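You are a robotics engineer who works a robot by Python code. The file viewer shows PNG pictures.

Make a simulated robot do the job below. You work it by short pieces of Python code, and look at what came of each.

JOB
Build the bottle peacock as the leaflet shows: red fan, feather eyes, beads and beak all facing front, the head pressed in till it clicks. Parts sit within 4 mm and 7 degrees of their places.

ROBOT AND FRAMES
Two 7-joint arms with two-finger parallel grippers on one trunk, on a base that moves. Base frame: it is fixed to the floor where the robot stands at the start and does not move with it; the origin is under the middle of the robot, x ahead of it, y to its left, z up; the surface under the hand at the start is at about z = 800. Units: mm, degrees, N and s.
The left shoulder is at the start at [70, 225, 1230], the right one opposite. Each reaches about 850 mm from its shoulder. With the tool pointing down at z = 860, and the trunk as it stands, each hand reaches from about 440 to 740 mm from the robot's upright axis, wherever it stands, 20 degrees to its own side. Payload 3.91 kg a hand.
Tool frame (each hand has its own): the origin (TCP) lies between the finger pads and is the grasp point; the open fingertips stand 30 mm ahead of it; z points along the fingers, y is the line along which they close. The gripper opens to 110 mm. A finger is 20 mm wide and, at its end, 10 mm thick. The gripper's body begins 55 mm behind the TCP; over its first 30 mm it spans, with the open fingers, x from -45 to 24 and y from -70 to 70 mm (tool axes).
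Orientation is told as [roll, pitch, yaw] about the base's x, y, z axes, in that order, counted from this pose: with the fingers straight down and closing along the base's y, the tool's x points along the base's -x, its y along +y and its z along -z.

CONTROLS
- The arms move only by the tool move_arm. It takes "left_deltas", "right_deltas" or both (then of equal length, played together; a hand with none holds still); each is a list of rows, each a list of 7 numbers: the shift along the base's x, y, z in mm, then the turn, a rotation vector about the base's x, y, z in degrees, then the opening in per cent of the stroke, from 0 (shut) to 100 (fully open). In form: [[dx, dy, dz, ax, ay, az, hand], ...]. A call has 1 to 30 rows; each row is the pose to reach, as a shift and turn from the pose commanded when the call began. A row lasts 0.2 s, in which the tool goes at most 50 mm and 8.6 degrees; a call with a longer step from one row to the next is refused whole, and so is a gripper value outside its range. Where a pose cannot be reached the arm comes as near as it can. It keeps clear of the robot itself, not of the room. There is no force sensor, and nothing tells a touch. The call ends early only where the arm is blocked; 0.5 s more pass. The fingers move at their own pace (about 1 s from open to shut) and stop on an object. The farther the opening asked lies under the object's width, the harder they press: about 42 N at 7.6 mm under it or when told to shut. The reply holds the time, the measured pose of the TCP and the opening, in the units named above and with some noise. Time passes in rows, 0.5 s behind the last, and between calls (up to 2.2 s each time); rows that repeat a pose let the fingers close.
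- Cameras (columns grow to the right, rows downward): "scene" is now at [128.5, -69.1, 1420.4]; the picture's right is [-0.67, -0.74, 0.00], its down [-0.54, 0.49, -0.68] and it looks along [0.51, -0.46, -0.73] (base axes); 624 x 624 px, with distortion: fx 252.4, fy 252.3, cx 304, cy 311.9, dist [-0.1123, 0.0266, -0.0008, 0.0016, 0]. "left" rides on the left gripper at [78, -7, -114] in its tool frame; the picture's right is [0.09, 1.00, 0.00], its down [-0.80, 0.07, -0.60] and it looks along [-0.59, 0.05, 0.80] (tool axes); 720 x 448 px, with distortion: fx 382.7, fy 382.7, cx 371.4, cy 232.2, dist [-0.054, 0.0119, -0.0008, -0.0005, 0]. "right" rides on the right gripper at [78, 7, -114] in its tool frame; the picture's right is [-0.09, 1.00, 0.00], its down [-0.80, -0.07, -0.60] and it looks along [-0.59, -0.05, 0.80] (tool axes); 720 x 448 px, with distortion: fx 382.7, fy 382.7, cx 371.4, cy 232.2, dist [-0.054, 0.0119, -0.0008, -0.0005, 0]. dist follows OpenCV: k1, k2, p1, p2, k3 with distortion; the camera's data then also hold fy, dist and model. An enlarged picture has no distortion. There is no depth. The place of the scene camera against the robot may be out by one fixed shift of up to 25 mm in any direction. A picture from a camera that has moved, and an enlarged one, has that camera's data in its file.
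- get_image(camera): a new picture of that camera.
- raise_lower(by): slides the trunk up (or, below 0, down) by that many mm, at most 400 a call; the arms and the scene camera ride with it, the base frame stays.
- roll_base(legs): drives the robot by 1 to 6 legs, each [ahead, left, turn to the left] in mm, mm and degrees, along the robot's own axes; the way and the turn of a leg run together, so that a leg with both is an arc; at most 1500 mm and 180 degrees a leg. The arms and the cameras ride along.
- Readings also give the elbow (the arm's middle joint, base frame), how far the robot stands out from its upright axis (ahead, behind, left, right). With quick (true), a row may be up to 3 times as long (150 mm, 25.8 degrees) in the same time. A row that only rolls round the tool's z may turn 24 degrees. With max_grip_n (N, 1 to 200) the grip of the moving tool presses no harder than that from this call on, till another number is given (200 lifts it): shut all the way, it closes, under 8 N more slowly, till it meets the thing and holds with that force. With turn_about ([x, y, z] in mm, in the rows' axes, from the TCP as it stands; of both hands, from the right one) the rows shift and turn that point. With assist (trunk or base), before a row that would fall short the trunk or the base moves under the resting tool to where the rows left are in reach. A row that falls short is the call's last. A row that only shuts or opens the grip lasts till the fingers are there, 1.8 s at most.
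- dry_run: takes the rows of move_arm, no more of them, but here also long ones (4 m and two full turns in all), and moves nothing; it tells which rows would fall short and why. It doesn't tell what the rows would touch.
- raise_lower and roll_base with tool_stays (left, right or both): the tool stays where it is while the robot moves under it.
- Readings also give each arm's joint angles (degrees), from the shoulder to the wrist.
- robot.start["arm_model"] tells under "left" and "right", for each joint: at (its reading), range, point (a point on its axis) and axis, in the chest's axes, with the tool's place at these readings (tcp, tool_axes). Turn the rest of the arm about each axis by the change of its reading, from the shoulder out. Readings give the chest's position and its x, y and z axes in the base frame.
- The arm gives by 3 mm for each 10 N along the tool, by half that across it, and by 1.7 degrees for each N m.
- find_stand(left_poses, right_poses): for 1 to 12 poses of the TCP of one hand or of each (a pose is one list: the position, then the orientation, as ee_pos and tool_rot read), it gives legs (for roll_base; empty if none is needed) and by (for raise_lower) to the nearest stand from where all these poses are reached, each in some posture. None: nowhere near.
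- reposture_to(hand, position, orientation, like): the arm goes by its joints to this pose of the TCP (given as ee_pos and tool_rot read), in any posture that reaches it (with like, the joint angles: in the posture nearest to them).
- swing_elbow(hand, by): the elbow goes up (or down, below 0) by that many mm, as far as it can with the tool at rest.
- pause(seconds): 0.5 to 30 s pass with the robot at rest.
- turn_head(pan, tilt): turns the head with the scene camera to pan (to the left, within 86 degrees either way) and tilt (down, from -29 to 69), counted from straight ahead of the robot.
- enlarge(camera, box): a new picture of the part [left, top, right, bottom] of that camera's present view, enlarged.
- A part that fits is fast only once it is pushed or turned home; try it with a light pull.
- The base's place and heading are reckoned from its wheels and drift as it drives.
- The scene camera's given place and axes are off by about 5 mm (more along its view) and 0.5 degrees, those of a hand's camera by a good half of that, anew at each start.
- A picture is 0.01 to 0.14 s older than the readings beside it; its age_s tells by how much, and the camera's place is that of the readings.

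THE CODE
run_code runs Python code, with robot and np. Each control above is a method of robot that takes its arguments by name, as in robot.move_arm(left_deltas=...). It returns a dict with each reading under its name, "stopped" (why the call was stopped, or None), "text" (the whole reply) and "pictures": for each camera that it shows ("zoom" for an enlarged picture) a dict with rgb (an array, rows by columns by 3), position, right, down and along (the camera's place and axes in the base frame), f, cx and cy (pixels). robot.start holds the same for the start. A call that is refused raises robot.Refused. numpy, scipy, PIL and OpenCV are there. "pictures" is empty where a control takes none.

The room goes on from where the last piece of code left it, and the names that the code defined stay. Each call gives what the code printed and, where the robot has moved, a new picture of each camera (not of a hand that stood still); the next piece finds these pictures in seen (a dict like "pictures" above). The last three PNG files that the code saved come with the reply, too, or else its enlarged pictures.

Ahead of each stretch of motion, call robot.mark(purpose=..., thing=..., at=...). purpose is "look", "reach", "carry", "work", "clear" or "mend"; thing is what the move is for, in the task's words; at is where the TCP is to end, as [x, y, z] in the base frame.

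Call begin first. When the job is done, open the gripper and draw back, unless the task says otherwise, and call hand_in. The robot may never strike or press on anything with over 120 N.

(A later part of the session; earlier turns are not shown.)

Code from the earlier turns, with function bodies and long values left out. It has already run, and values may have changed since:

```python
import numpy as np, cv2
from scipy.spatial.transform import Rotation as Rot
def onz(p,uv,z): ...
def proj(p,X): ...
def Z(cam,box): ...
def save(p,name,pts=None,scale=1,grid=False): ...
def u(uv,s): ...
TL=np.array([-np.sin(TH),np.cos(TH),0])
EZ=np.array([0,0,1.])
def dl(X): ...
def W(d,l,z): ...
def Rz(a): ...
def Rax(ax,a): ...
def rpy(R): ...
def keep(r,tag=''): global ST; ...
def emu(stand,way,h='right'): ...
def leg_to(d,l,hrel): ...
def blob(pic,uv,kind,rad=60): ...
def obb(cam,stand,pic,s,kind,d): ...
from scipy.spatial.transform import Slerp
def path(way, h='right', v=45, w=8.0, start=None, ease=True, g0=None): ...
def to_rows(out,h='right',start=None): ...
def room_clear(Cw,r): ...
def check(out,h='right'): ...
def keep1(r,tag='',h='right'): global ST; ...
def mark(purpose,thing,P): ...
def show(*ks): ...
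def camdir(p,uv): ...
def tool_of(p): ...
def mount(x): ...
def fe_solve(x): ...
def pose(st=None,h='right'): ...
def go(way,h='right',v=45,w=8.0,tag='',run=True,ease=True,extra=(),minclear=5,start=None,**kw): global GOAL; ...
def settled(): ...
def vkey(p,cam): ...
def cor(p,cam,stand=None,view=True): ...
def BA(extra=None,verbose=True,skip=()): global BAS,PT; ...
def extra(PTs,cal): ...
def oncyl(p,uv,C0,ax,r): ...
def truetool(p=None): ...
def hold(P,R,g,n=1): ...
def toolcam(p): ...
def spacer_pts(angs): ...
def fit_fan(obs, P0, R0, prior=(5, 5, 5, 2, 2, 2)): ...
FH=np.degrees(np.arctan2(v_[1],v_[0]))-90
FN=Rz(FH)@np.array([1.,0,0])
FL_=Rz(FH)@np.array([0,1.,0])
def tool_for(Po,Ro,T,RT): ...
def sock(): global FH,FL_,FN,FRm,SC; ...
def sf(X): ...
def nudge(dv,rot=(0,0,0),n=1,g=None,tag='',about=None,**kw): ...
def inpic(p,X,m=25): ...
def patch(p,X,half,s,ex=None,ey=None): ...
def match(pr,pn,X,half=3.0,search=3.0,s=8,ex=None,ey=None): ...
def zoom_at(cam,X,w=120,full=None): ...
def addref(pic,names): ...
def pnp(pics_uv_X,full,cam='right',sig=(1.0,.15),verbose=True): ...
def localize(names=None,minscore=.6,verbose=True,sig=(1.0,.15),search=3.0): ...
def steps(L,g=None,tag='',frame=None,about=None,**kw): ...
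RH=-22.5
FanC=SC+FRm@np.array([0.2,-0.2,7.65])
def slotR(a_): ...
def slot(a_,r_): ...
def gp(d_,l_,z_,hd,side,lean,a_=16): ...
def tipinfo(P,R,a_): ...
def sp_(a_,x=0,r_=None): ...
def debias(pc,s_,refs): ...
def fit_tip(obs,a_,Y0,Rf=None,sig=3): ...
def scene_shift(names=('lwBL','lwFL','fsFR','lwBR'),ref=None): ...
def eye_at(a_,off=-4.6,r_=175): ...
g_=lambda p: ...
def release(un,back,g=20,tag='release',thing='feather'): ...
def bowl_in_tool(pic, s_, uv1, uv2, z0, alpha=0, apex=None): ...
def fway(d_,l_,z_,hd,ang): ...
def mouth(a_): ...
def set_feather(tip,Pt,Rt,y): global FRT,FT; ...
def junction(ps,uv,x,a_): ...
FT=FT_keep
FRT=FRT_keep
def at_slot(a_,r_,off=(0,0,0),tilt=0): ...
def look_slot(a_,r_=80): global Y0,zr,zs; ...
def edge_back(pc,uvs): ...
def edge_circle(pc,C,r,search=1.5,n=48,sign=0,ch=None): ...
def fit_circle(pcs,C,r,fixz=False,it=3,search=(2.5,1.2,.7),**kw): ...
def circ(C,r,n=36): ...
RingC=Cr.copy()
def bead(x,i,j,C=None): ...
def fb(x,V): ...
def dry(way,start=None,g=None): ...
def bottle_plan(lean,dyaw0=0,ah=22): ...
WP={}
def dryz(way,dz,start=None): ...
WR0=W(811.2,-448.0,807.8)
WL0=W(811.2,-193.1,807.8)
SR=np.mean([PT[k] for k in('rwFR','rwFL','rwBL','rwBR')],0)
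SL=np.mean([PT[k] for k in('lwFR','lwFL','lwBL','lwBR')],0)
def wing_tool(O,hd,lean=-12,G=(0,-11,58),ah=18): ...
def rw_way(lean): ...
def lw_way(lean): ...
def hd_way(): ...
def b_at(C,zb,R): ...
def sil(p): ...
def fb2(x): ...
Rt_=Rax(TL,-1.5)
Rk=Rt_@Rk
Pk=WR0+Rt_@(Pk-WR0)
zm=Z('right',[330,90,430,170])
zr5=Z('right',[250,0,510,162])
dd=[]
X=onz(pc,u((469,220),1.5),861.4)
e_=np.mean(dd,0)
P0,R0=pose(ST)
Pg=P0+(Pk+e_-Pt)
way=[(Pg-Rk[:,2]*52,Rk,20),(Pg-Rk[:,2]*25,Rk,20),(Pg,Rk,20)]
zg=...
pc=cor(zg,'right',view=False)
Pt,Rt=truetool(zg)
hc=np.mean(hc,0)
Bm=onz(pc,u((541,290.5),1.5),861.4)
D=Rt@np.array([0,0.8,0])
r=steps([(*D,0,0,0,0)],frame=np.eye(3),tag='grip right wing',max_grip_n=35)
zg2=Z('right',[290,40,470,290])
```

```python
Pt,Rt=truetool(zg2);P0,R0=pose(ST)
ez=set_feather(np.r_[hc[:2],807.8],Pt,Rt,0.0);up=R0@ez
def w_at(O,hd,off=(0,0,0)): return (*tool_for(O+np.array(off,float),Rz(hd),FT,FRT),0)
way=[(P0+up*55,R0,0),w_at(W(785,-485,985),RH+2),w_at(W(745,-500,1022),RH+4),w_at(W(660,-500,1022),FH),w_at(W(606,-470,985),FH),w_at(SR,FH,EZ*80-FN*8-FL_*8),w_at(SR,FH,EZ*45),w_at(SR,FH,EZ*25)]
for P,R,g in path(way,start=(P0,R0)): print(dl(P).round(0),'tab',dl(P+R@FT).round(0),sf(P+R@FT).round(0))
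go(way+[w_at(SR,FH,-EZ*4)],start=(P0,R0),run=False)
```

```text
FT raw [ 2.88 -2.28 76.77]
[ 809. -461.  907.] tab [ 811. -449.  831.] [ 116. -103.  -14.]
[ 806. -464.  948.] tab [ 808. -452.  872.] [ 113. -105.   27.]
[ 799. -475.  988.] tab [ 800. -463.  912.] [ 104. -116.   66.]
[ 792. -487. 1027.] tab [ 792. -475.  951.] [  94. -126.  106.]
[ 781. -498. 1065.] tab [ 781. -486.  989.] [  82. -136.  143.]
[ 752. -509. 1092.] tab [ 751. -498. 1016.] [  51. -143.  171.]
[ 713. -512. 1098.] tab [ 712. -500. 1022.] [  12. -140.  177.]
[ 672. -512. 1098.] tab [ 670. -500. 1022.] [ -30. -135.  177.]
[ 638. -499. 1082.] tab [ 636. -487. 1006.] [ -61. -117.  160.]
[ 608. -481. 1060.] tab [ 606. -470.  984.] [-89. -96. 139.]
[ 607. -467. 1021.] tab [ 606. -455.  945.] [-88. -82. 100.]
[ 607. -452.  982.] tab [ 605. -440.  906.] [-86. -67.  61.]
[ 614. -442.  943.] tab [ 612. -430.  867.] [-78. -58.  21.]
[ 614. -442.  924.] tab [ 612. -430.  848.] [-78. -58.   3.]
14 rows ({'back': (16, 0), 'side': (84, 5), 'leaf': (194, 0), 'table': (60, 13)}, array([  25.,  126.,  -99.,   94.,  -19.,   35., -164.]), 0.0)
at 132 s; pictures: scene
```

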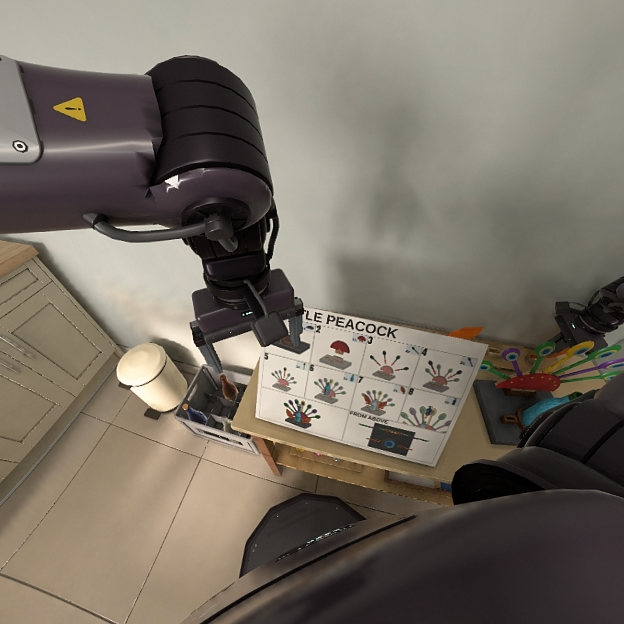

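```python
mark('carry','wing',way[-1][0])
r=go(way,start=(P0,R0),tag='right wing to socket')
if r:
    zr=zoom_at('right',SR+EZ*18,w=110);save(zr,'a.png',pts=proj(cor(zr,'right'),[PT[k] for k in('rwFR','rwFL','rwBL','rwBR')]),scale=1.5)
    zs=Z('scene',[470,340,624,470]);save(zs,'b.png',scale=1.5)
```

```text
14 rows ({'back': (16, 0), 'side': (84, 6), 'leaf': (193, 0), 'table': (72, 0)}, array([  24.,  130.,  -96.,   96.,  -20.,   37., -165.]), 0.0)
right wing to socket stopped: None t 136.2 dl [ 615.83 -443.06  924.9 ] [0.2, 6.9, -104.7] gap 4.1 q [3.0, 129.7, -94.8, 96.7, 5.3, 38.7, -150.0] elbow [ 490. -290. 1408.] chest z 1231.2
   miss [ 2.11 -1.27  1.  ] [ 0.18 -0.18  0.18]
at 136 s; pictures: scene, right, a.png, b.png
```

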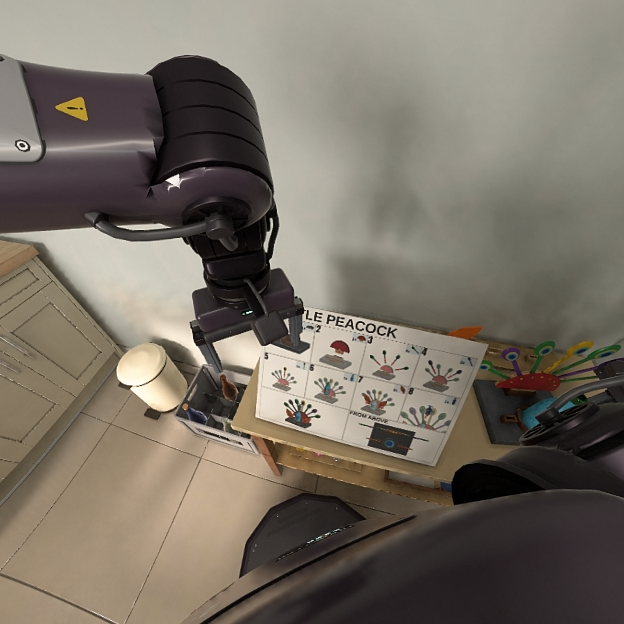

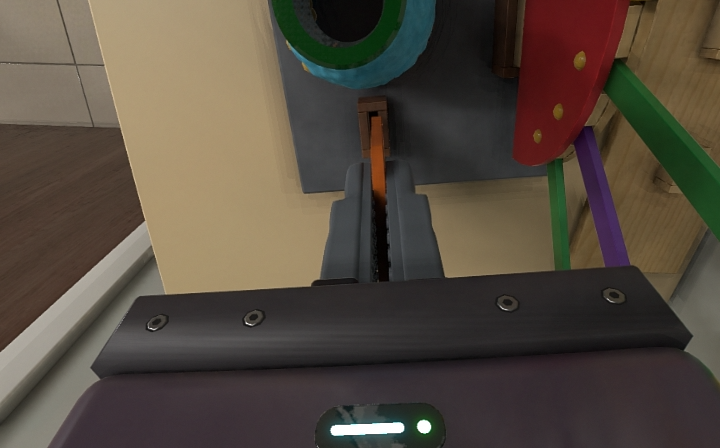

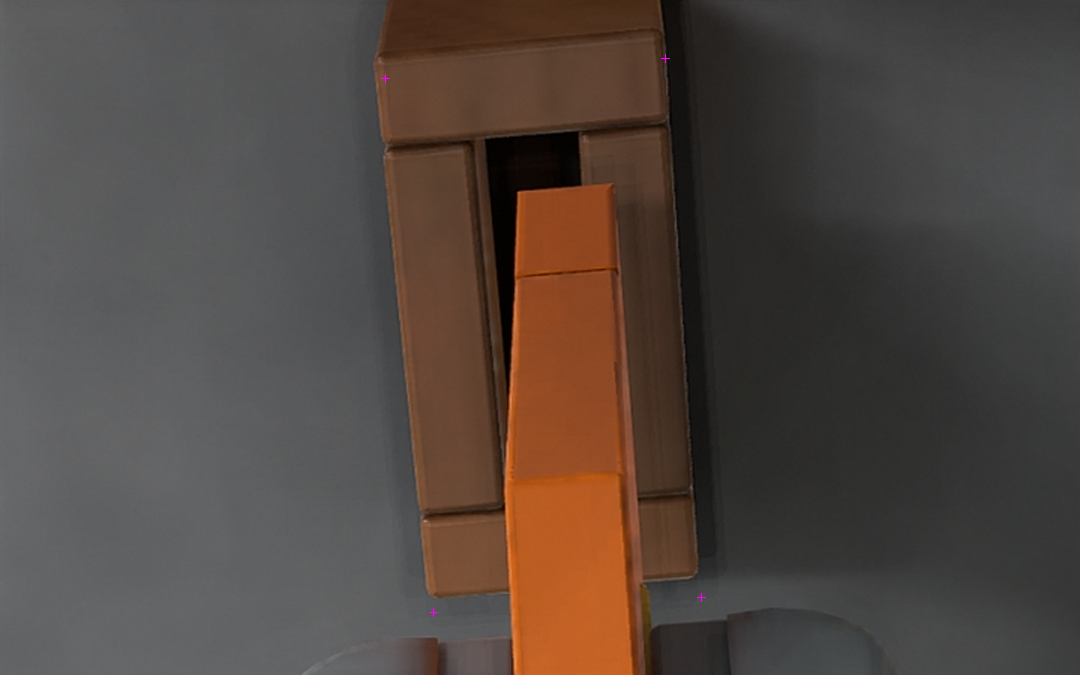

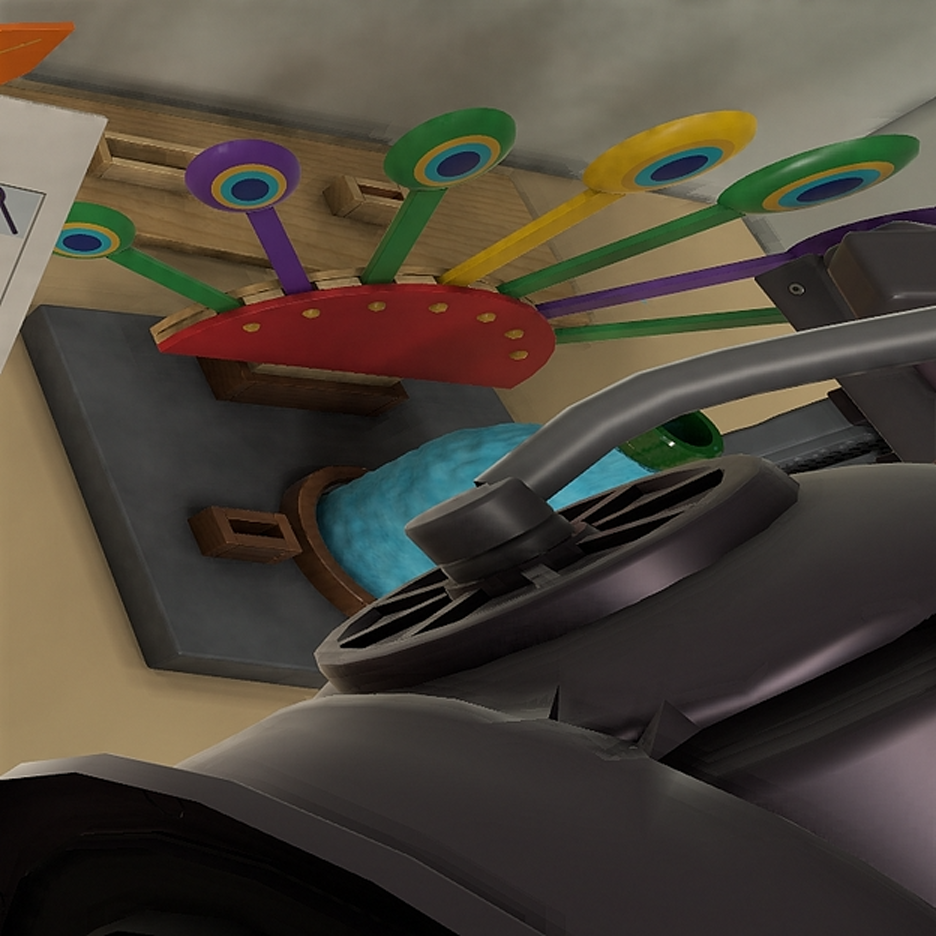

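```python
pr=debias(cor(zr,'right'),1.5,[((377,59),PT['rwFL']),((663,30),PT['rwBL']),((428,598),PT['rwFR']),((698,577),PT['rwBR'])])
rel=lambda X:((X-SR)@FRm).round(2)
zt_=841.0
for k,v in (('open inner F',(474,141)),('open inner B',(581,131)),('outer F',(503,509)),('outer B line',(640,495)),('outer F line',(425,516)),('in F line',(386,148)),('in B line',(667,123))): print(k,rel(onz(pr,u(v,1.5),zt_)))
Pt,Rt=truetool(zr);O=Pt+Rt@FT;print('tab origin by pose',rel(O),'rot',np.degrees(Rot.from_matrix(FRm.T@Rt@FRT).as_rotvec()).round(2))
for nm,h,L in (('tab end',1.5,((518,191),(613,184))),('junction',18,((517,277),(617,269))),('B',53.6,((508,481),(622,474)))):
    print(nm,[rel(onz(pr,u(v,1.5),O[2]+h)).tolist() for v in L])
zmouth=Z('right',[260,0,440,112]);save(zmouth,'a.png',scale=1.5);rWs=seen['right']
```

```text
bias px [ -2.92 -13.53] scatter [[-2.3, 0.6], [1.5, -5.1], [-0.3, 4.0], [1.0, 0.4]]
open inner F [-2.87 10.31 18.  ]
open inner B [ 2.97 10.36 18.  ]
outer F [ -3.08 -10.25  18.  ]
outer B line [  4.77 -10.08  18.  ]
outer F line [ -7.55 -10.29  18.  ]
in F line [-7.68 10.35 18.  ]
in B line [ 7.65 10.39 18.  ]
tab origin by pose [ 2.    1.11 25.5 ] rot [ 0.27 -0.27  0.05]
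tab end [[-0.47, 9.47, 27.0], [4.51, 9.41, 27.0]]
junction [[-0.43, 9.08, 43.5], [4.43, 9.05, 43.5]]
B [[-0.47, 9.77, 79.1], [4.11, 9.67, 79.1]]
at 136 s; pictures: a.png
```

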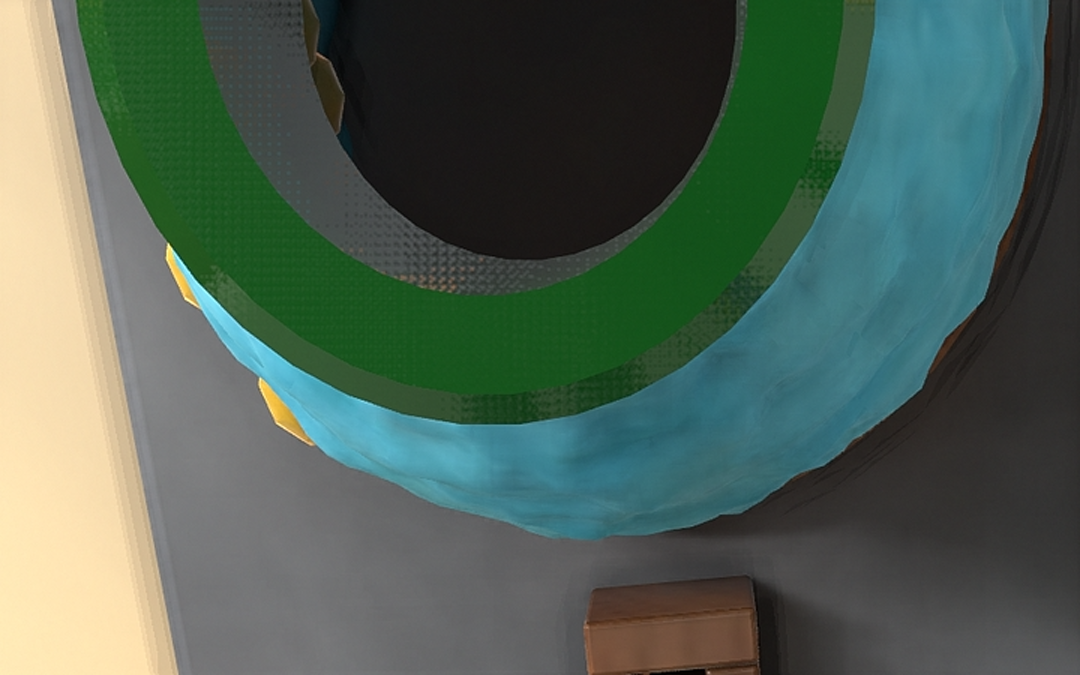

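```python
mark('work','wing',pose(ST)[0]+FRm@np.array([-1.8,.5,-25.5]))
r=steps([(-1.8,.5,-3.5),(-1.8,.5,-9.8)],tag='tab in mouth')
zr=zoom_at('right',SR+EZ*18,w=110);save(zr,'a.png',scale=1.5)
```

```text
tab in mouth stopped: None t 137.4 dl [ 612.62 -441.57  915.  ] [0.3, 6.9, -104.7] gap 4.1 q [3.2, 128.2, -95.5, 96.3, 5.7, 37.6, -150.2] elbow [ 493. -296. 1402.] chest z 1231.2
   asked [-1.8  0.5 -9.8] [0. 0. 0.] read [-2.99  1.9  -9.9 ] [ 0.   -0.1  -0.01] dq [ 0.2 -1.5 -0.7 -0.4  0.4 -1.1 -0.2]
at 137 s; pictures: scene, right, a.png
```

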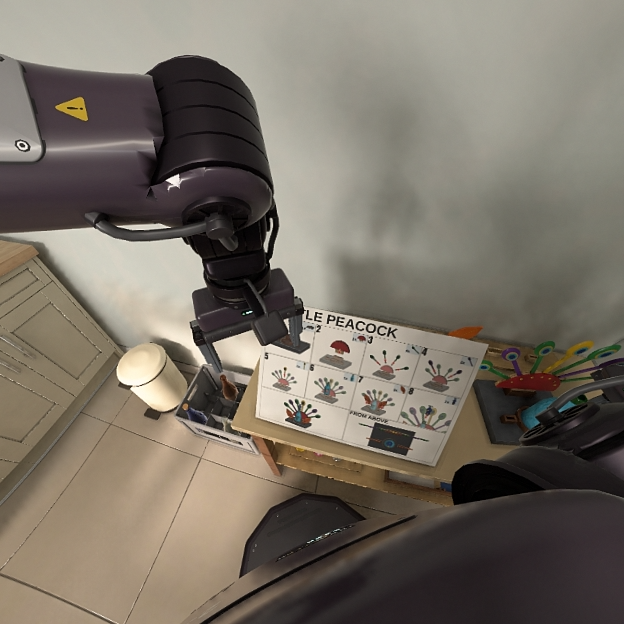

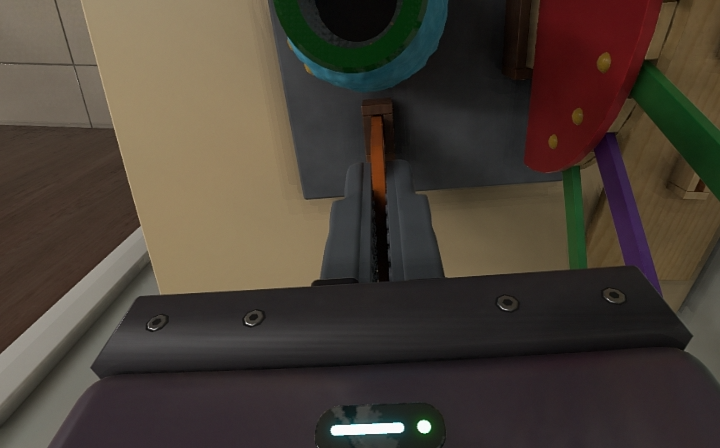

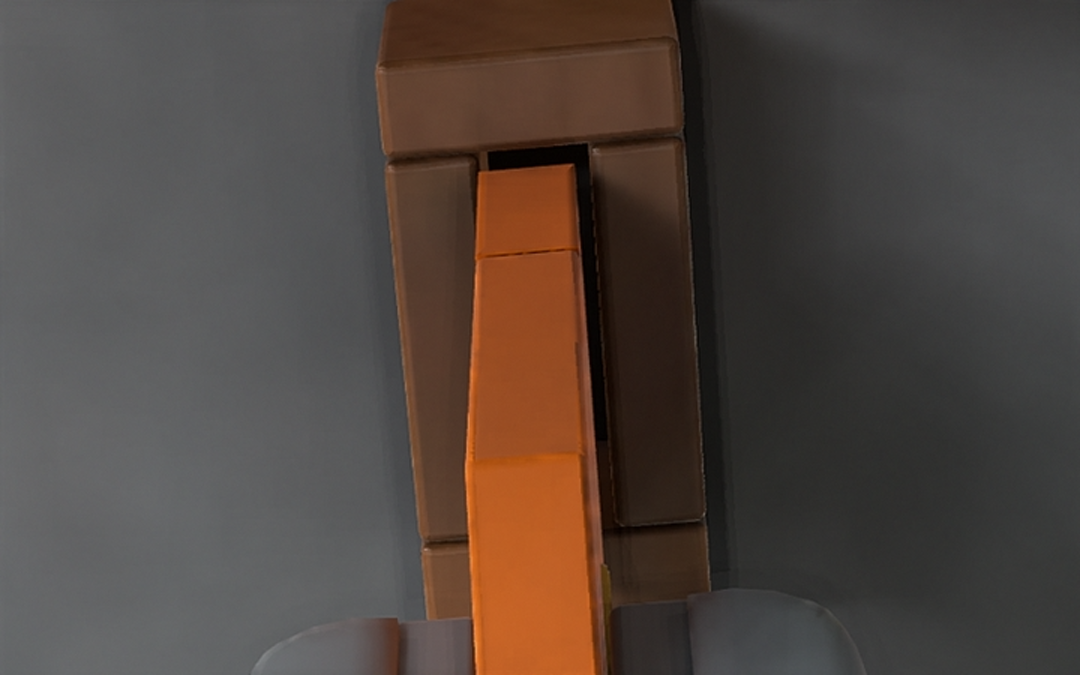

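```python
pr=debias(cor(zr,'right'),1.5,[((376,66),PT['rwFL']),((679,37),PT['rwBL'])])
for k,v in (('open inner F',(477,153)),('open inner B',(592,144)),('outer B',(619,526)),('outer F line',(423,546)),('outer B line',(706,522))): print(k,rel(onz(pr,u(v,1.5),zt_)))
Pt,Rt=truetool(zr);O=Pt+Rt@FT;print('tab origin by pose',rel(O),'rot',np.degrees(Rot.from_matrix(FRm.T@Rt@FRT).as_rotvec()).round(2))
for nm,h,L in (('tab end',1.5,((480,172),(574,164))),('junction',18,((477,258),(578,250))),('B',53.6,((468,461),(583,454)))):
    print(nm,[rel(onz(pr,u(v,1.5),O[2]+h)).tolist() for v in L])
```

```text
bias px [ 6.18 -0.7 ] scatter [[-2.7, 2.5], [2.7, -2.5]]
open inner F [-2.94 10.13 18.  ]
open inner B [ 3.02 10.09 18.  ]
outer B [  3.03 -10.28  18.  ]
outer F line [ -7.7  -10.51  18.  ]
outer B line [  7.75 -10.45  18.  ]
tab origin by pose [ 0.14 -0.46 15.39] rot [ 0.17 -0.27  0.05]
tab end [[-2.9, 8.92, 16.89], [2.01, 8.91, 16.89]]
junction [[-2.92, 8.5, 33.39], [1.98, 8.48, 33.39]]
B [[-2.84, 9.16, 68.99], [1.77, 9.06, 68.99]]
at 137 s; pictures: none, as the robot has not moved
```

```python
r=steps([(.4,.3,-5),(.5,.3,-13),(.5,.3,-19)],tag='push right wing')
zr=zoom_at('right',SR+EZ*18,w=110);save(zr,'a.png',scale=1.5)
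Pt,Rt=truetool(zr);O=Pt+Rt@FT;print('tab origin by pose',rel(O),'rot',np.degrees(Rot.from_matrix(FRm.T@Rt@FRT).as_rotvec()).round(2))
```

```text
push right wing stopped: None t 138.4 dl [ 613.95 -441.67  898.6 ] [0.6, 6.8, -104.7] gap 4.1 q [3.4, 125.5, -95.8, 95.1, 6.1, 35.9, -150.1] elbow [ 499. -298. 1389.] chest z 1231.4
   asked [  0.5   0.3 -19. ] [0. 0. 0.] read [  1.31  -0.27 -16.4 ] [-0.1  -0.3  -0.04] dq [ 0.2 -2.7 -0.3 -1.2  0.4 -1.7  0.1]
tab origin by pose [-0.31  1.23  0.25] rot [-0.04 -0.56  0.08]
at 138 s; pictures: scene, right, a.png
```

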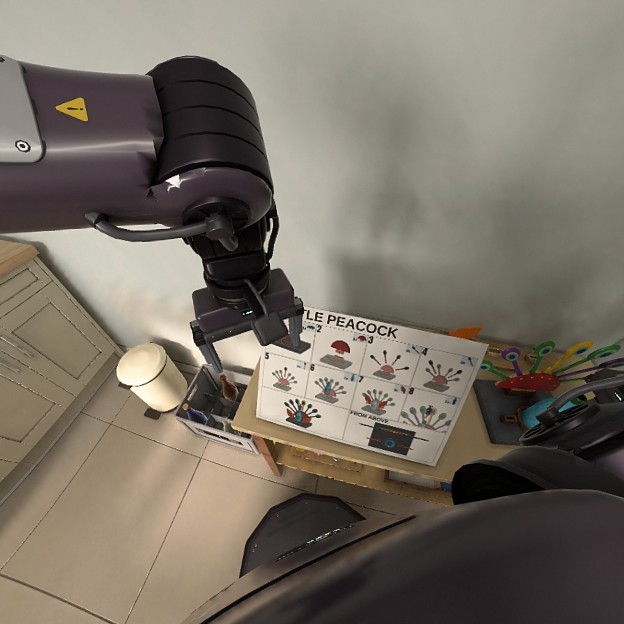

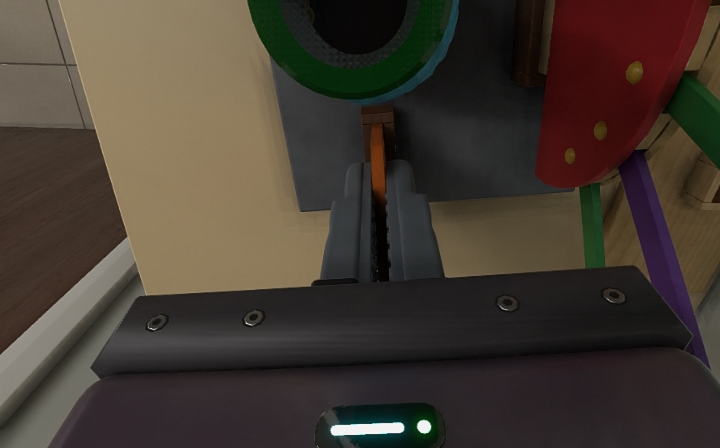

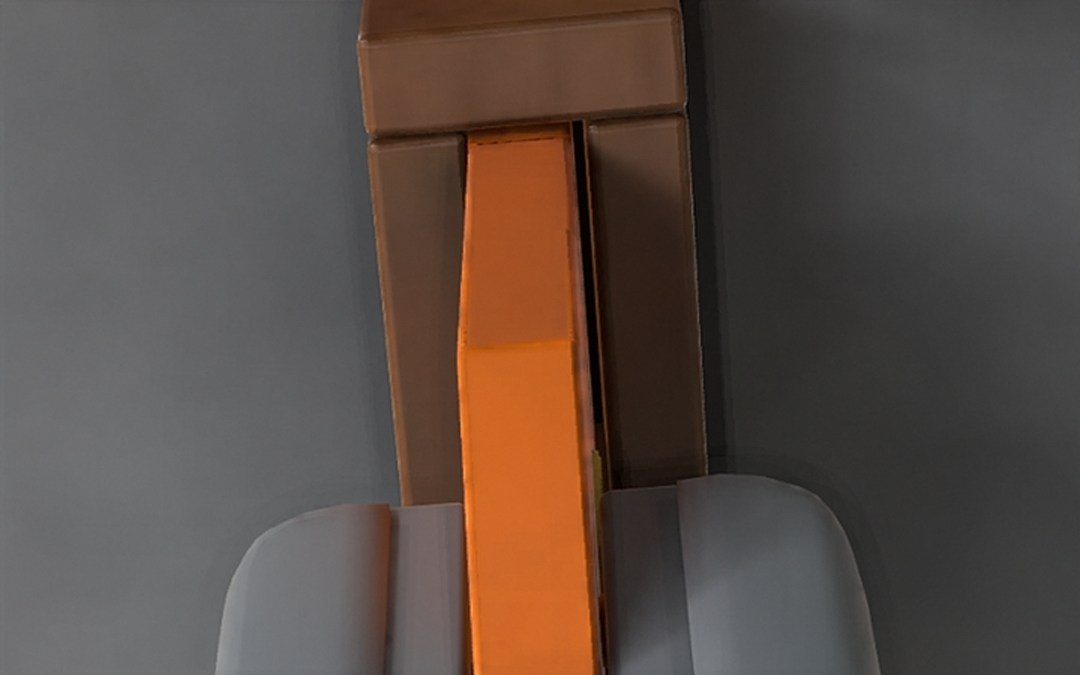

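```python
r=release(EZ*3,52,g=20,thing='wing')
zw1=Z('right',[270,40,490,200]);save(zw1,'b.png',scale=1.5);rW1=robot.get_image(camera='right')['pictures']['right']
Pk,Rk=wing_tool(WL0,RH,-7,G=(0,-11,60));Rk=Rt_@Rk;Pk=WL0+Rt_@(Pk-WL0)
P0,R0=pose(ST);Pg=Pk+EZ*2-TL*1.5
way=[(W(610,-450,1060),R0,20),(W(640,-430,1105),R0,20),(W(730,-350,1108),Rk,20),(W(795,-235,1030),Rk,20),(Pg-Rk[:,2]*65,Rk,20),(Pg-Rk[:,2]*30,Rk,20),(Pg,Rk,20)]
for P,R,g in path(way,start=(P0,R0)): print(dl(P).round(0),sf(P).round(0))
mark('reach','wing',Pg)
r=go(way,tag='at left wing',start=(P0,R0),minclear=8)
if r:
    zg=Z('right',[290,40,470,290]);save(zg,'a.png',scale=1.5)
```

```text
release stopped: None t 140.1 dl [ 613.24 -446.73  949.6 ] [0.4, 6.8, -104.8] gap 22.2 q [2.5, 133.1, -95.8, 97.4, 6.8, 41.3, -149.8] elbow [ 482. -283. 1422.] chest z 1231.0
   asked [-2.09 -5.82 54.63] [0. 0. 0.] read [-2.6 -4.4 51. ] [ 0.05  0.19 -0.08] dq [-0.9  7.6  0.   2.3  0.7  5.4  0.3]
[ 613. -447.  973.] [-80. -75. 127.]
[ 611. -449. 1015.] [-81. -76. 169.]
[ 610. -450. 1057.] [-83. -77. 211.]
[ 630. -437. 1090.] [-61. -67. 245.]
[ 657. -415. 1106.] [-31. -49. 260.]
[ 689. -387. 1107.] [  3. -25. 261.]
[ 720. -359. 1108.] [ 38.  -2. 262.]
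[ 742. -329. 1093.] [ 64.  26. 248.]
[ 760. -297. 1072.] [ 86.  54. 227.]
[ 778. -266. 1051.] [108.  83. 205.]
[ 795. -235. 1029.] [129. 112. 183.]
[ 802. -225.  989.] [137. 121. 143.]
[ 808. -215.  948.] [144. 129. 103.]
[ 809. -210.  906.] [146. 134.  61.]
[ 809. -208.  888.] [147. 136.  42.]
15 rows ({'back': (15, 14), 'side': (146, 2), 'leaf': (114, 14), 'table': (52, 14)}, array([ -35.,  128.,  -33.,   89.,   -7.,   33., -114.]), 0.0)
DRY right hand would fall short: row 7, 8, 9, 10, 11, 12, 13, 14, 15 (row 7: joint 2, 5 at its end (1 is at the shoulder); short by 20.0 mm and 1.0 degrees; another posture of the arm reaches the last pose; with assist the robot looks for a place from which the rows are in reach)
at 140 s; pictures: scene, right, b.png
```

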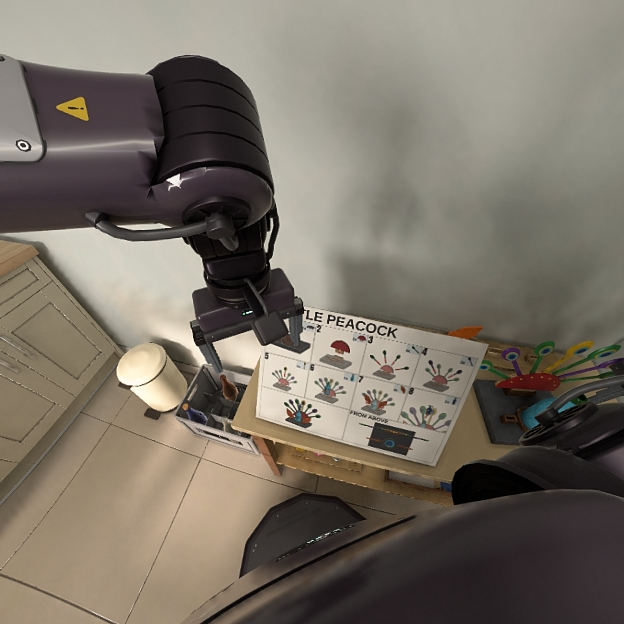

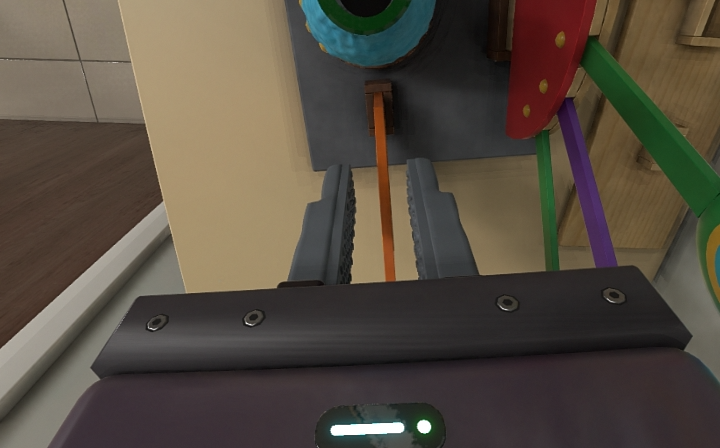

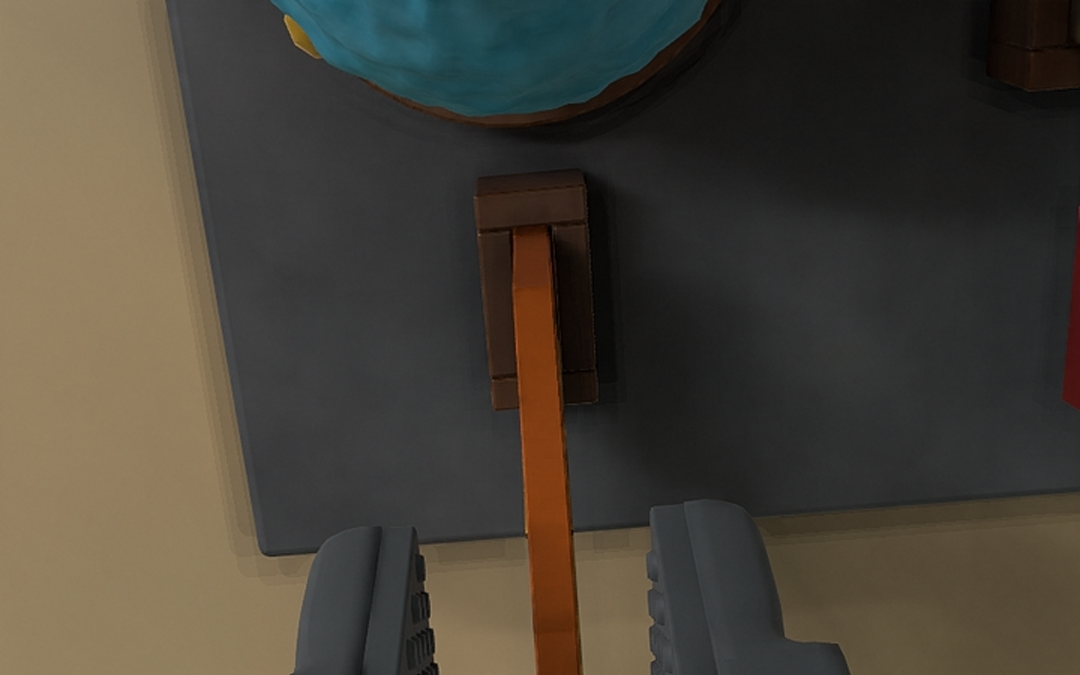

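```python
cands={
'a':[(W(612,-470,1040),R0,20),(W(650,-485,1068),R0,20),(W(740,-480,1068),Rk,20),(W(785,-400,1030),Rk,20),(W(800,-250,985),Rk,20),(Pg-Rk[:,2]*62,Rk,20),(Pg-Rk[:,2]*30,Rk,20),(Pg,Rk,20)],
'b':[(W(612,-460,1050),R0,20),(W(655,-460,1085),R0,20),(W(745,-440,1080),Rk,20),(W(795,-270,1000),Rk,20),(Pg-Rk[:,2]*62,Rk,20),(Pg-Rk[:,2]*30,Rk,20),(Pg,Rk,20)]}
for k,w_ in cands.items():
    print(k);go(w_,start=(P0,R0),run=False)
for P,R,g in path(cands['b'],start=(P0,R0)): print(dl(P).round(0),sf(P).round(0))
```

```text
a
15 rows ({'back': (15, 14), 'side': (111, 3), 'leaf': (115, 14), 'table': (52, 14)}, array([ -34.,  126.,  -32.,   89.,  -11.,   32., -116.]), 0.0)
b
14 rows ({'back': (15, 13), 'side': (136, 3), 'leaf': (115, 13), 'table': (52, 13)}, array([ -34.,  127.,  -32.,   89.,  -10.,   33., -116.]), 0.0)
[ 613. -450.  974.] [-80. -78. 129.]
[ 612. -456. 1018.] [-81. -83. 173.]
[ 622. -460. 1058.] [-72. -89. 213.]
[ 657. -460. 1085.] [-38. -93. 239.]
[ 701. -450. 1082.] [  7. -89. 237.]
[ 744. -440. 1080.] [ 51. -85. 235.]
[ 756. -402. 1062.] [ 69. -49. 217.]
[ 768. -363. 1044.] [ 85. -12. 198.]
[ 779. -324. 1025.] [102.  26. 180.]
[ 791. -284. 1007.] [118.  63. 161.]
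[ 800. -250.  981.] [132.  96. 136.]
[ 807. -217.  951.] [143. 127. 106.]
[ 809. -210.  908.] [146. 134.  62.]
[ 809. -208.  888.] [147. 136.  42.]
at 140 s; pictures: scene
```

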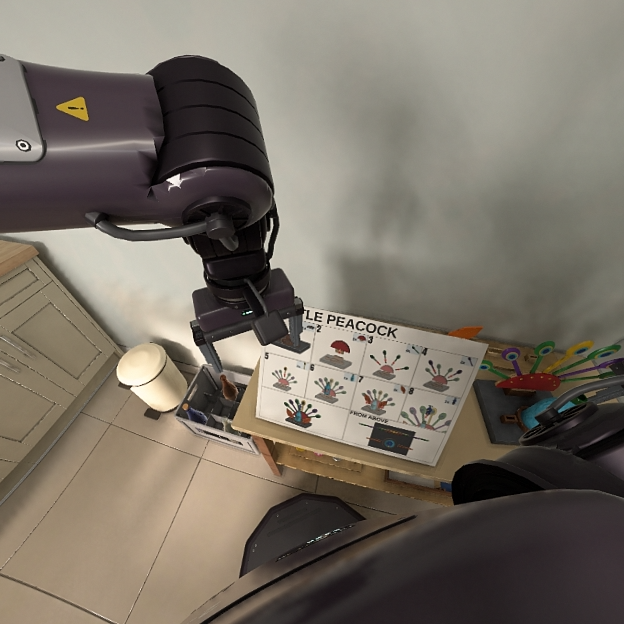

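```python
mark('reach','wing',Pg)
r=go(cands['b'],tag='at left wing',start=(P0,R0),minclear=8)
if r:
    zg=Z('right',[290,40,470,290]);save(zg,'a.png',scale=1.5)
```

```text
14 rows ({'back': (15, 13), 'side': (136, 3), 'leaf': (115, 13), 'table': (52, 13)}, array([ -34.,  127.,  -32.,   89.,  -10.,   33., -116.]), 0.0)
at left wing stopped: None t 143.3 dl [ 808.94 -208.18  890.3 ] [1.1, 7.0, -112.5] gap 22.2 q [-32.6, 127.7, -33.7, 90.5, -9.3, 32.6, -115.4] elbow [ 589. -218. 1367.] chest z 1229.6
   miss [-0.22 -0.38  2.66] [ 0.    0.41 -0.13]
at 143 s; pictures: scene, right, a.png
```

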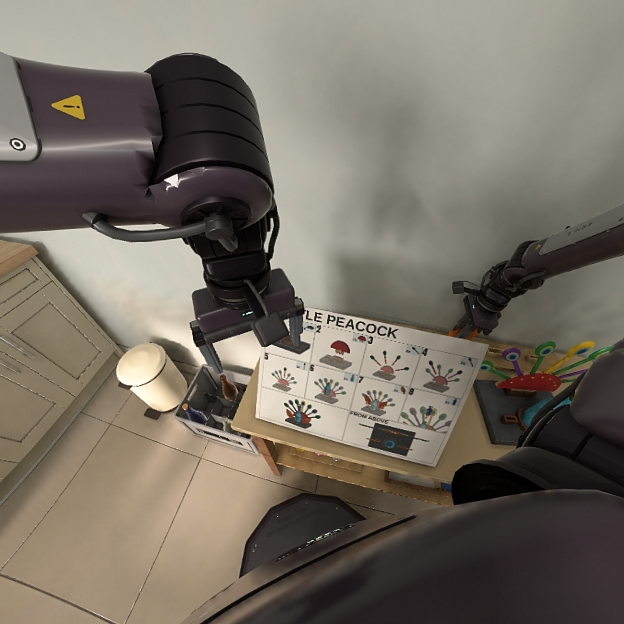

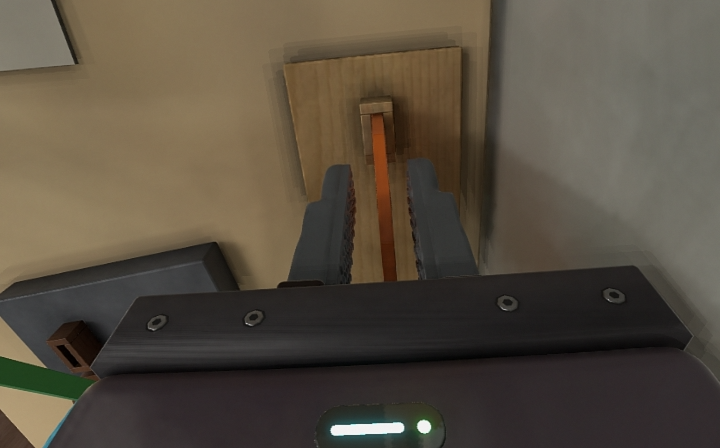

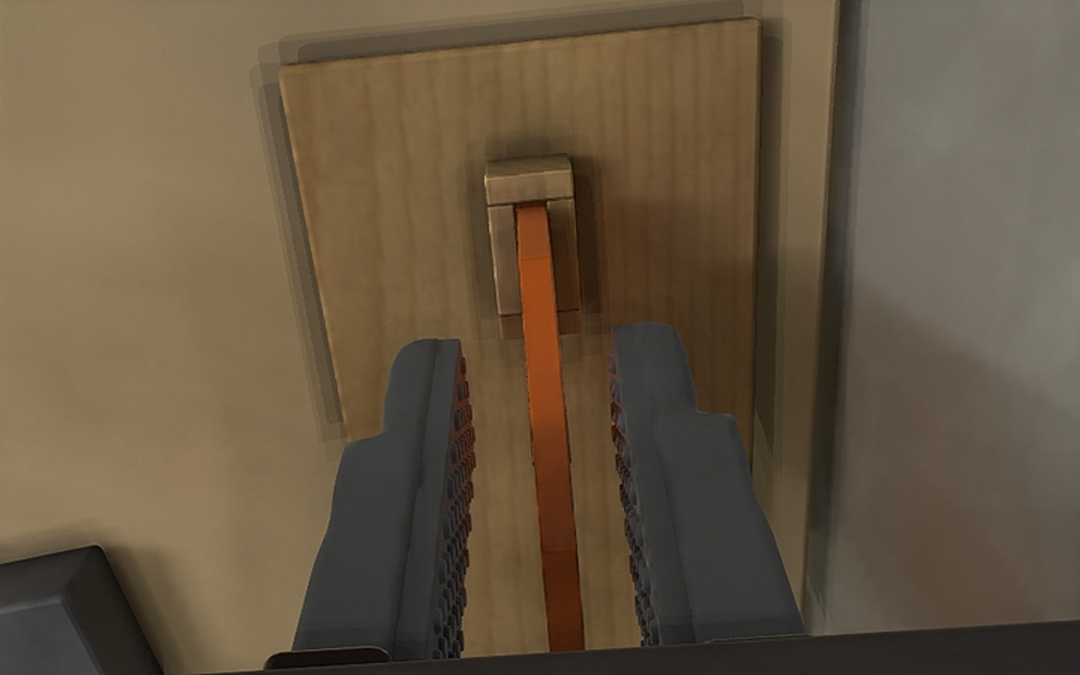

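```python
Pt,Rt=truetool(zg)
D=Rt@np.array([1.5,0.5,3.0])
r=steps([(*D,0,0,0,14),(*D,0,0,0,0)],frame=np.eye(3),tag='grip left wing',max_grip_n=35)
zg2=Z('right',[290,40,470,290]);save(zg2,'a.png',scale=1.5)
```

```text
grip left wing stopped: None t 144.5 dl [ 809.33 -206.5   886.8 ] [1.2, 7.0, -112.5] gap 4.2 q [-33.3, 127.5, -32.9, 90.2, -9.4, 32.3, -115.3] elbow [ 589. -216. 1367.] chest z 1229.6
   asked [ 1.22  1.5  -2.79] [0. 0. 0.] read [ 1.   1.4 -3.5] [-0.04 -0.09 -0.01] dq [-0.7 -0.2  0.8 -0.3 -0.1 -0.3  0.1]
at 145 s; pictures: scene, right, a.png
```

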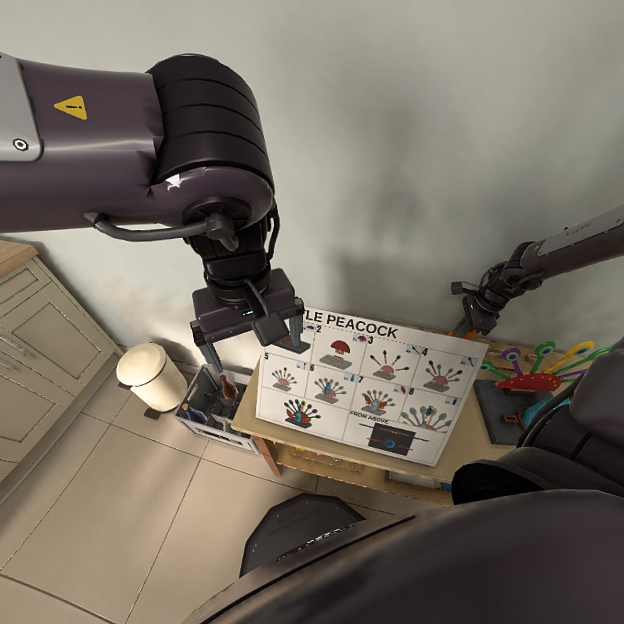

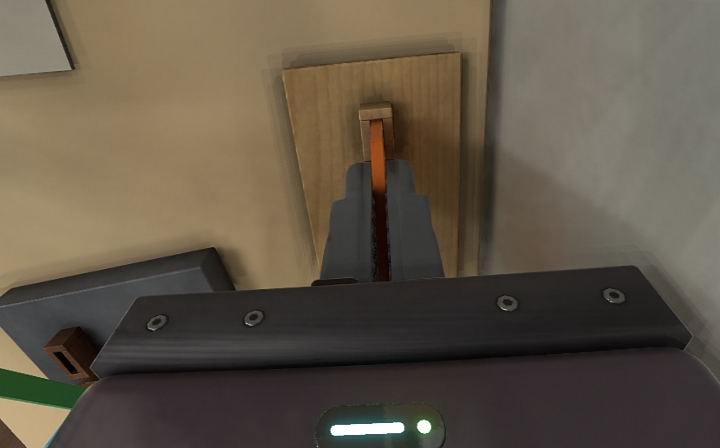

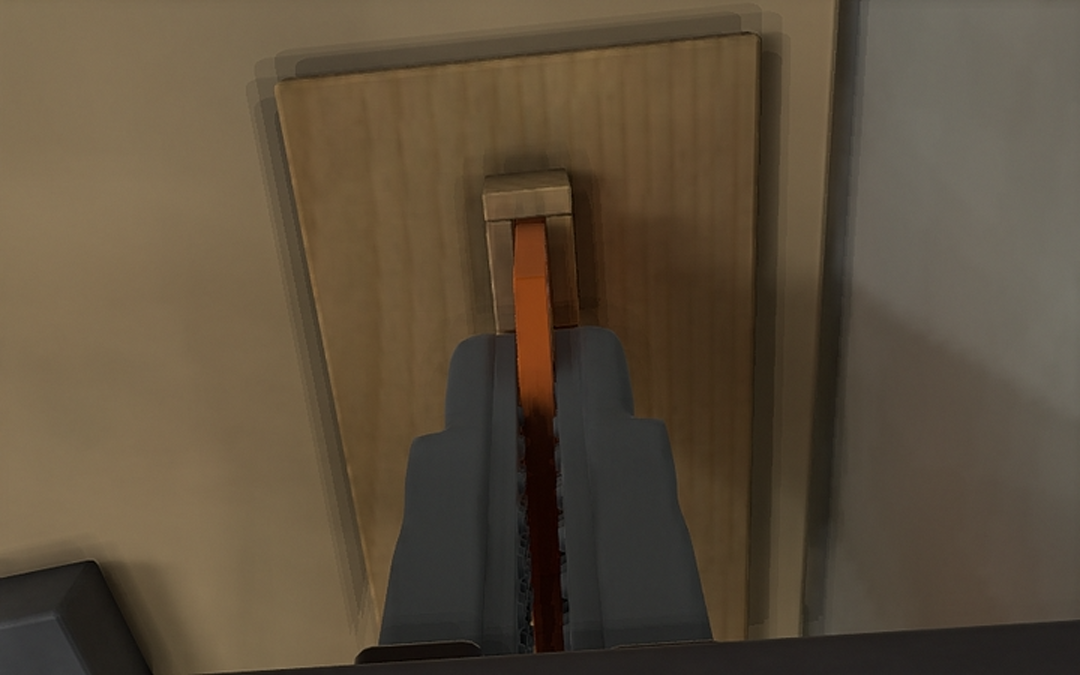

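```python
pc=cor(zg2,'right',view=False);Pt,Rt=truetool(zg2);P0,R0=pose(ST)
hc=np.mean([onz(pc,u(v,1.5),825.5) for v in ((484,194),(571,187))],0)-TL*15.1;print(dl(hc))
ez=set_feather(np.r_[hc[:2],807.8],Pt,Rt,0.0);up=R0@ez
WOUT=np.array([(0,10,0),(0,-10,0),(0,10,25),(0,10,54),(0,-5,71),(0,-20.5,88),(0,-42,95),(0,-63,102),(0,-59,65),(0,-50,48),(0,-41,31),(0,-25,24),(0,-10,18),(0,0,0)],float)
def model_pts(wings=('R',),head=False):
    X=[]
    for a in(-60,-40,-20,0,20,40,60):
        Ra=slotR(a)
        for t in np.linspace(0,2*np.pi,20,endpoint=False): X.append(FanC+Ra@np.array([0,17.7*np.cos(t),174+25*np.sin(t)]))
        X+=[FanC+Ra@np.array([-5,0,174])]+[FanC+Ra@np.array([0,0,r_]) for r_ in(75,95,115,135)]
    for z_,r_ in((973,12),(955,13),(935,18),(910,27),(880,27),(850,27)): X+=circ(np.r_[RingC[:2],z_],r_,16)
    if 'R' in wings: X+=[SR+FRm@x for x in WOUT]
    if 'L' in wings: X+=[SL+Rz(180)@FRm@x for x in WOUT]
    return np.array(X)
def boxd(Xt,lo,hi): return np.linalg.norm(np.maximum(np.maximum(np.array(lo)-Xt,Xt-np.array(hi)),0),axis=1)
def hand_clear(out,M,start,held=None,gap=5):
    res={};seq=[(start[0],start[1],0)]+list(out)
    for i in range(len(seq)-1):
        sl=Slerp([0,1],Rot.from_matrix(np.array([seq[i][1],seq[i+1][1]])))
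        for t in(.25,.5,.75,1):
            P=seq[i][0]*(1-t)+seq[i+1][0]*t;R=sl(t).as_matrix();Xt=(M-P)@R
            d={'fingers':boxd(Xt,(-11,-gap/2-14,-55),(11,gap/2+14,30)).min(),'body':boxd(Xt,(-60,-57,-110),(26,57,-55)).min(),'cam':(np.linalg.norm(Xt-np.array([84,0,-124]),axis=1)-32).min(),'wrist':boxd(Xt,(-45,-45,-260),(45,45,-110)).min()}
            if held is not None: H=P+held@R.T;d['held']=np.linalg.norm(H[:,None]-M[None],axis=2).min()
            for k,v in d.items():
                if k not in res or v<res[k][0]:res[k]=(round(float(v)),i)
    return res
held=FT+WOUT@FRT.T
HL=FH-180
way=[(P0+up*50,R0,0),w_at(W(765,-200,935),RH-12),w_at(W(735,-212,1000),RH-55),w_at(W(670,-218,1012),RH-100),w_at(W(610,-245,1000),RH-145),w_at(W(583,-290,950),HL),w_at(SL,HL,EZ*70-FN*6+FL_*6),w_at(SL,HL,EZ*45),w_at(SL,HL,EZ*25)]
out=path(way,start=(P0,R0),w=8.4)
for P,R,g in out: print(dl(P).round(0),'tab',sf(P+R@FT).round(0),np.round(rpy(R)))
print(hand_clear(out,model_pts(),(P0,R0),held))
go(way,start=(P0,R0),run=False,w=8.4)
```

```text
[ 812.92 -191.53  825.5 ]
FT raw [ 3.46 -0.49 79.21]
[ 809. -207.  911.] tab [150. 151. -12.] [   1.    7. -113.]
[ 799. -208.  953.] tab [140. 150.  29.] [   1.    7. -115.]
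[ 776. -211.  990.] tab [117. 150.  67.] [   0.    7. -121.]
[ 759. -213. 1018.] tab [102. 150.  95.] [   0.    7. -128.]
[ 752. -215. 1031.] tab [ 96. 148. 107.] [   0.    7. -136.]
[ 745. -216. 1043.] tab [ 90. 147. 120.] [   0.    7. -144.]
[ 737. -217. 1056.] tab [ 84. 145. 132.] [   0.    7. -153.]
[ 730. -218. 1068.] tab [ 78. 144. 144.] [   0.    7. -161.]
[ 722. -219. 1079.] tab [ 70. 142. 155.] [   0.    7. -169.]
[ 710. -219. 1081.] tab [ 59. 143. 157.] [   0.    7. -177.]
[ 697. -218. 1083.] tab [ 47. 143. 159.] [  0.   7. 174.]
[ 685. -217. 1085.] tab [ 35. 144. 162.] [  0.   7. 166.]
[ 673. -217. 1087.] tab [ 23. 144. 164.] [ -0.   7. 158.]
[ 660. -216. 1090.] tab [ 11. 145. 166.] [  0.   7. 150.]
[ 650. -218. 1089.] tab [ -1. 142. 165.] [  0.   7. 141.]
[ 640. -222. 1086.] tab [-12. 138. 163.] [  0.   7. 133.]
[ 630. -225. 1084.] tab [-24. 135. 161.] [  0.   7. 125.]
[ 620. -228. 1082.] tab [-35. 131. 158.] [  0.   7. 117.]
[ 610. -232. 1080.] tab [-47. 128. 156.] [  0.   7. 108.]
[ 601. -238. 1074.] tab [-59. 122. 150.] [ -0.   7. 100.]
[ 594. -251. 1059.] tab [-68. 110. 135.] [ 0.  7. 92.]
[ 588. -264. 1044.] tab [-78.  97. 120.] [ 0.  7. 84.]
[ 581. -277. 1029.] tab [-88.  85. 105.] [ 0.  7. 75.]
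[ 586. -291.  988.] tab [-85.  70.  64.] [ 0.  7. 75.]
[ 595. -302.  946.] tab [-78.  58.  22.] [ 0.  7. 75.]
[ 595. -302.  926.] tab [-78.  58.   3.] [ 0.  7. 75.]
{'fingers': (29, 25), 'body': (16, 24), 'cam': (47, 25), 'wrist': (33, 25), 'held': (7, 15)}
26 rows ({'back': (15, 0), 'side': (221, 25), 'leaf': (63, 15), 'table': (76, 0)}, array([ 50., 134., -85., 127., -57.,   0.,  26.]), 0.0)
at 145 s; pictures: scene
```

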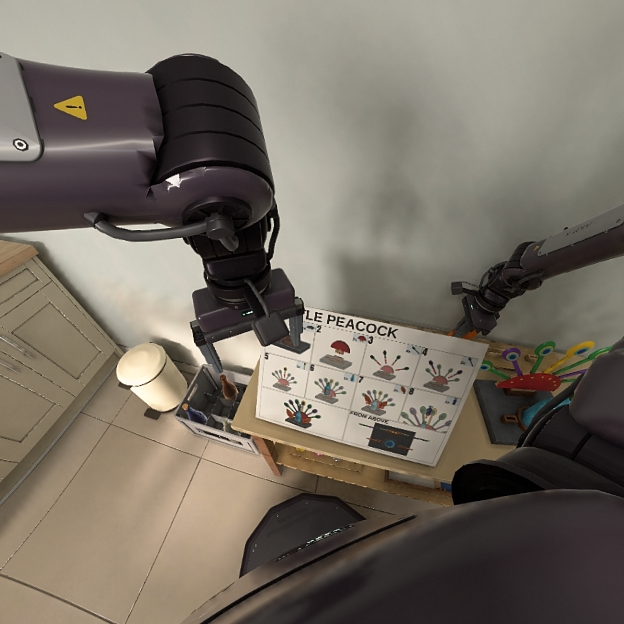

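```python
FRT=FRT@Rot.from_rotvec([np.radians(1.0),0,0]).as_matrix();held=FT+WOUT@FRT.T
way=[(P0+up*50,R0,0),w_at(W(765,-198,938),RH-12),w_at(W(735,-206,1008),RH-55),w_at(W(670,-210,1026),RH-100),w_at(W(608,-238,1012),RH-145),w_at(W(583,-288,955),HL),w_at(SL,HL,EZ*70-FN*7+FL_*6),w_at(SL,HL,EZ*45-FN*1),w_at(SL,HL,EZ*26-FN*1)]
out=path(way,start=(P0,R0),w=8.4);hcl=hand_clear(out,model_pts(),(P0,R0),held);print(hcl)
mark('carry','wing',way[-1][0])
r=go(way,start=(P0,R0),w=8.4,tag='left wing to socket') if hcl['held'][0]>=15 else None
if r:
    zr=zoom_at('right',SL+EZ*18,w=110);save(zr,'a.png',pts=proj(cor(zr,'right'),[PT[k] for k in('lwFR','lwFL','lwBL','lwBR')]),scale=1.5)
    zs=zoom_at('scene',SL+EZ*25,w=50);save(zs,'b.png',scale=1.5)
```

```text
{'fingers': (29, 25), 'body': (17, 24), 'cam': (47, 25), 'wrist': (34, 25), 'held': (20, 16)}
26 rows ({'back': (15, 0), 'side': (219, 25), 'leaf': (56, 15), 'table': (76, 0)}, array([ 52., 134., -86., 126., -57.,   1.,  25.]), 0.0)
left wing to socket stopped: None t 150.3 dl [ 594.78 -298.94  923.9 ] [0.3, 5.7, 75.7] gap 4.1 q [50.9, 133.6, -86.4, 126.0, -56.5, 1.3, 24.8] elbow [ 375. -366. 1354.] chest z 1230.9
   miss [ 0.35  4.96 -3.51] [0.24 0.33 0.57]
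at 150 s; pictures: scene, right, a.png, b.png
```

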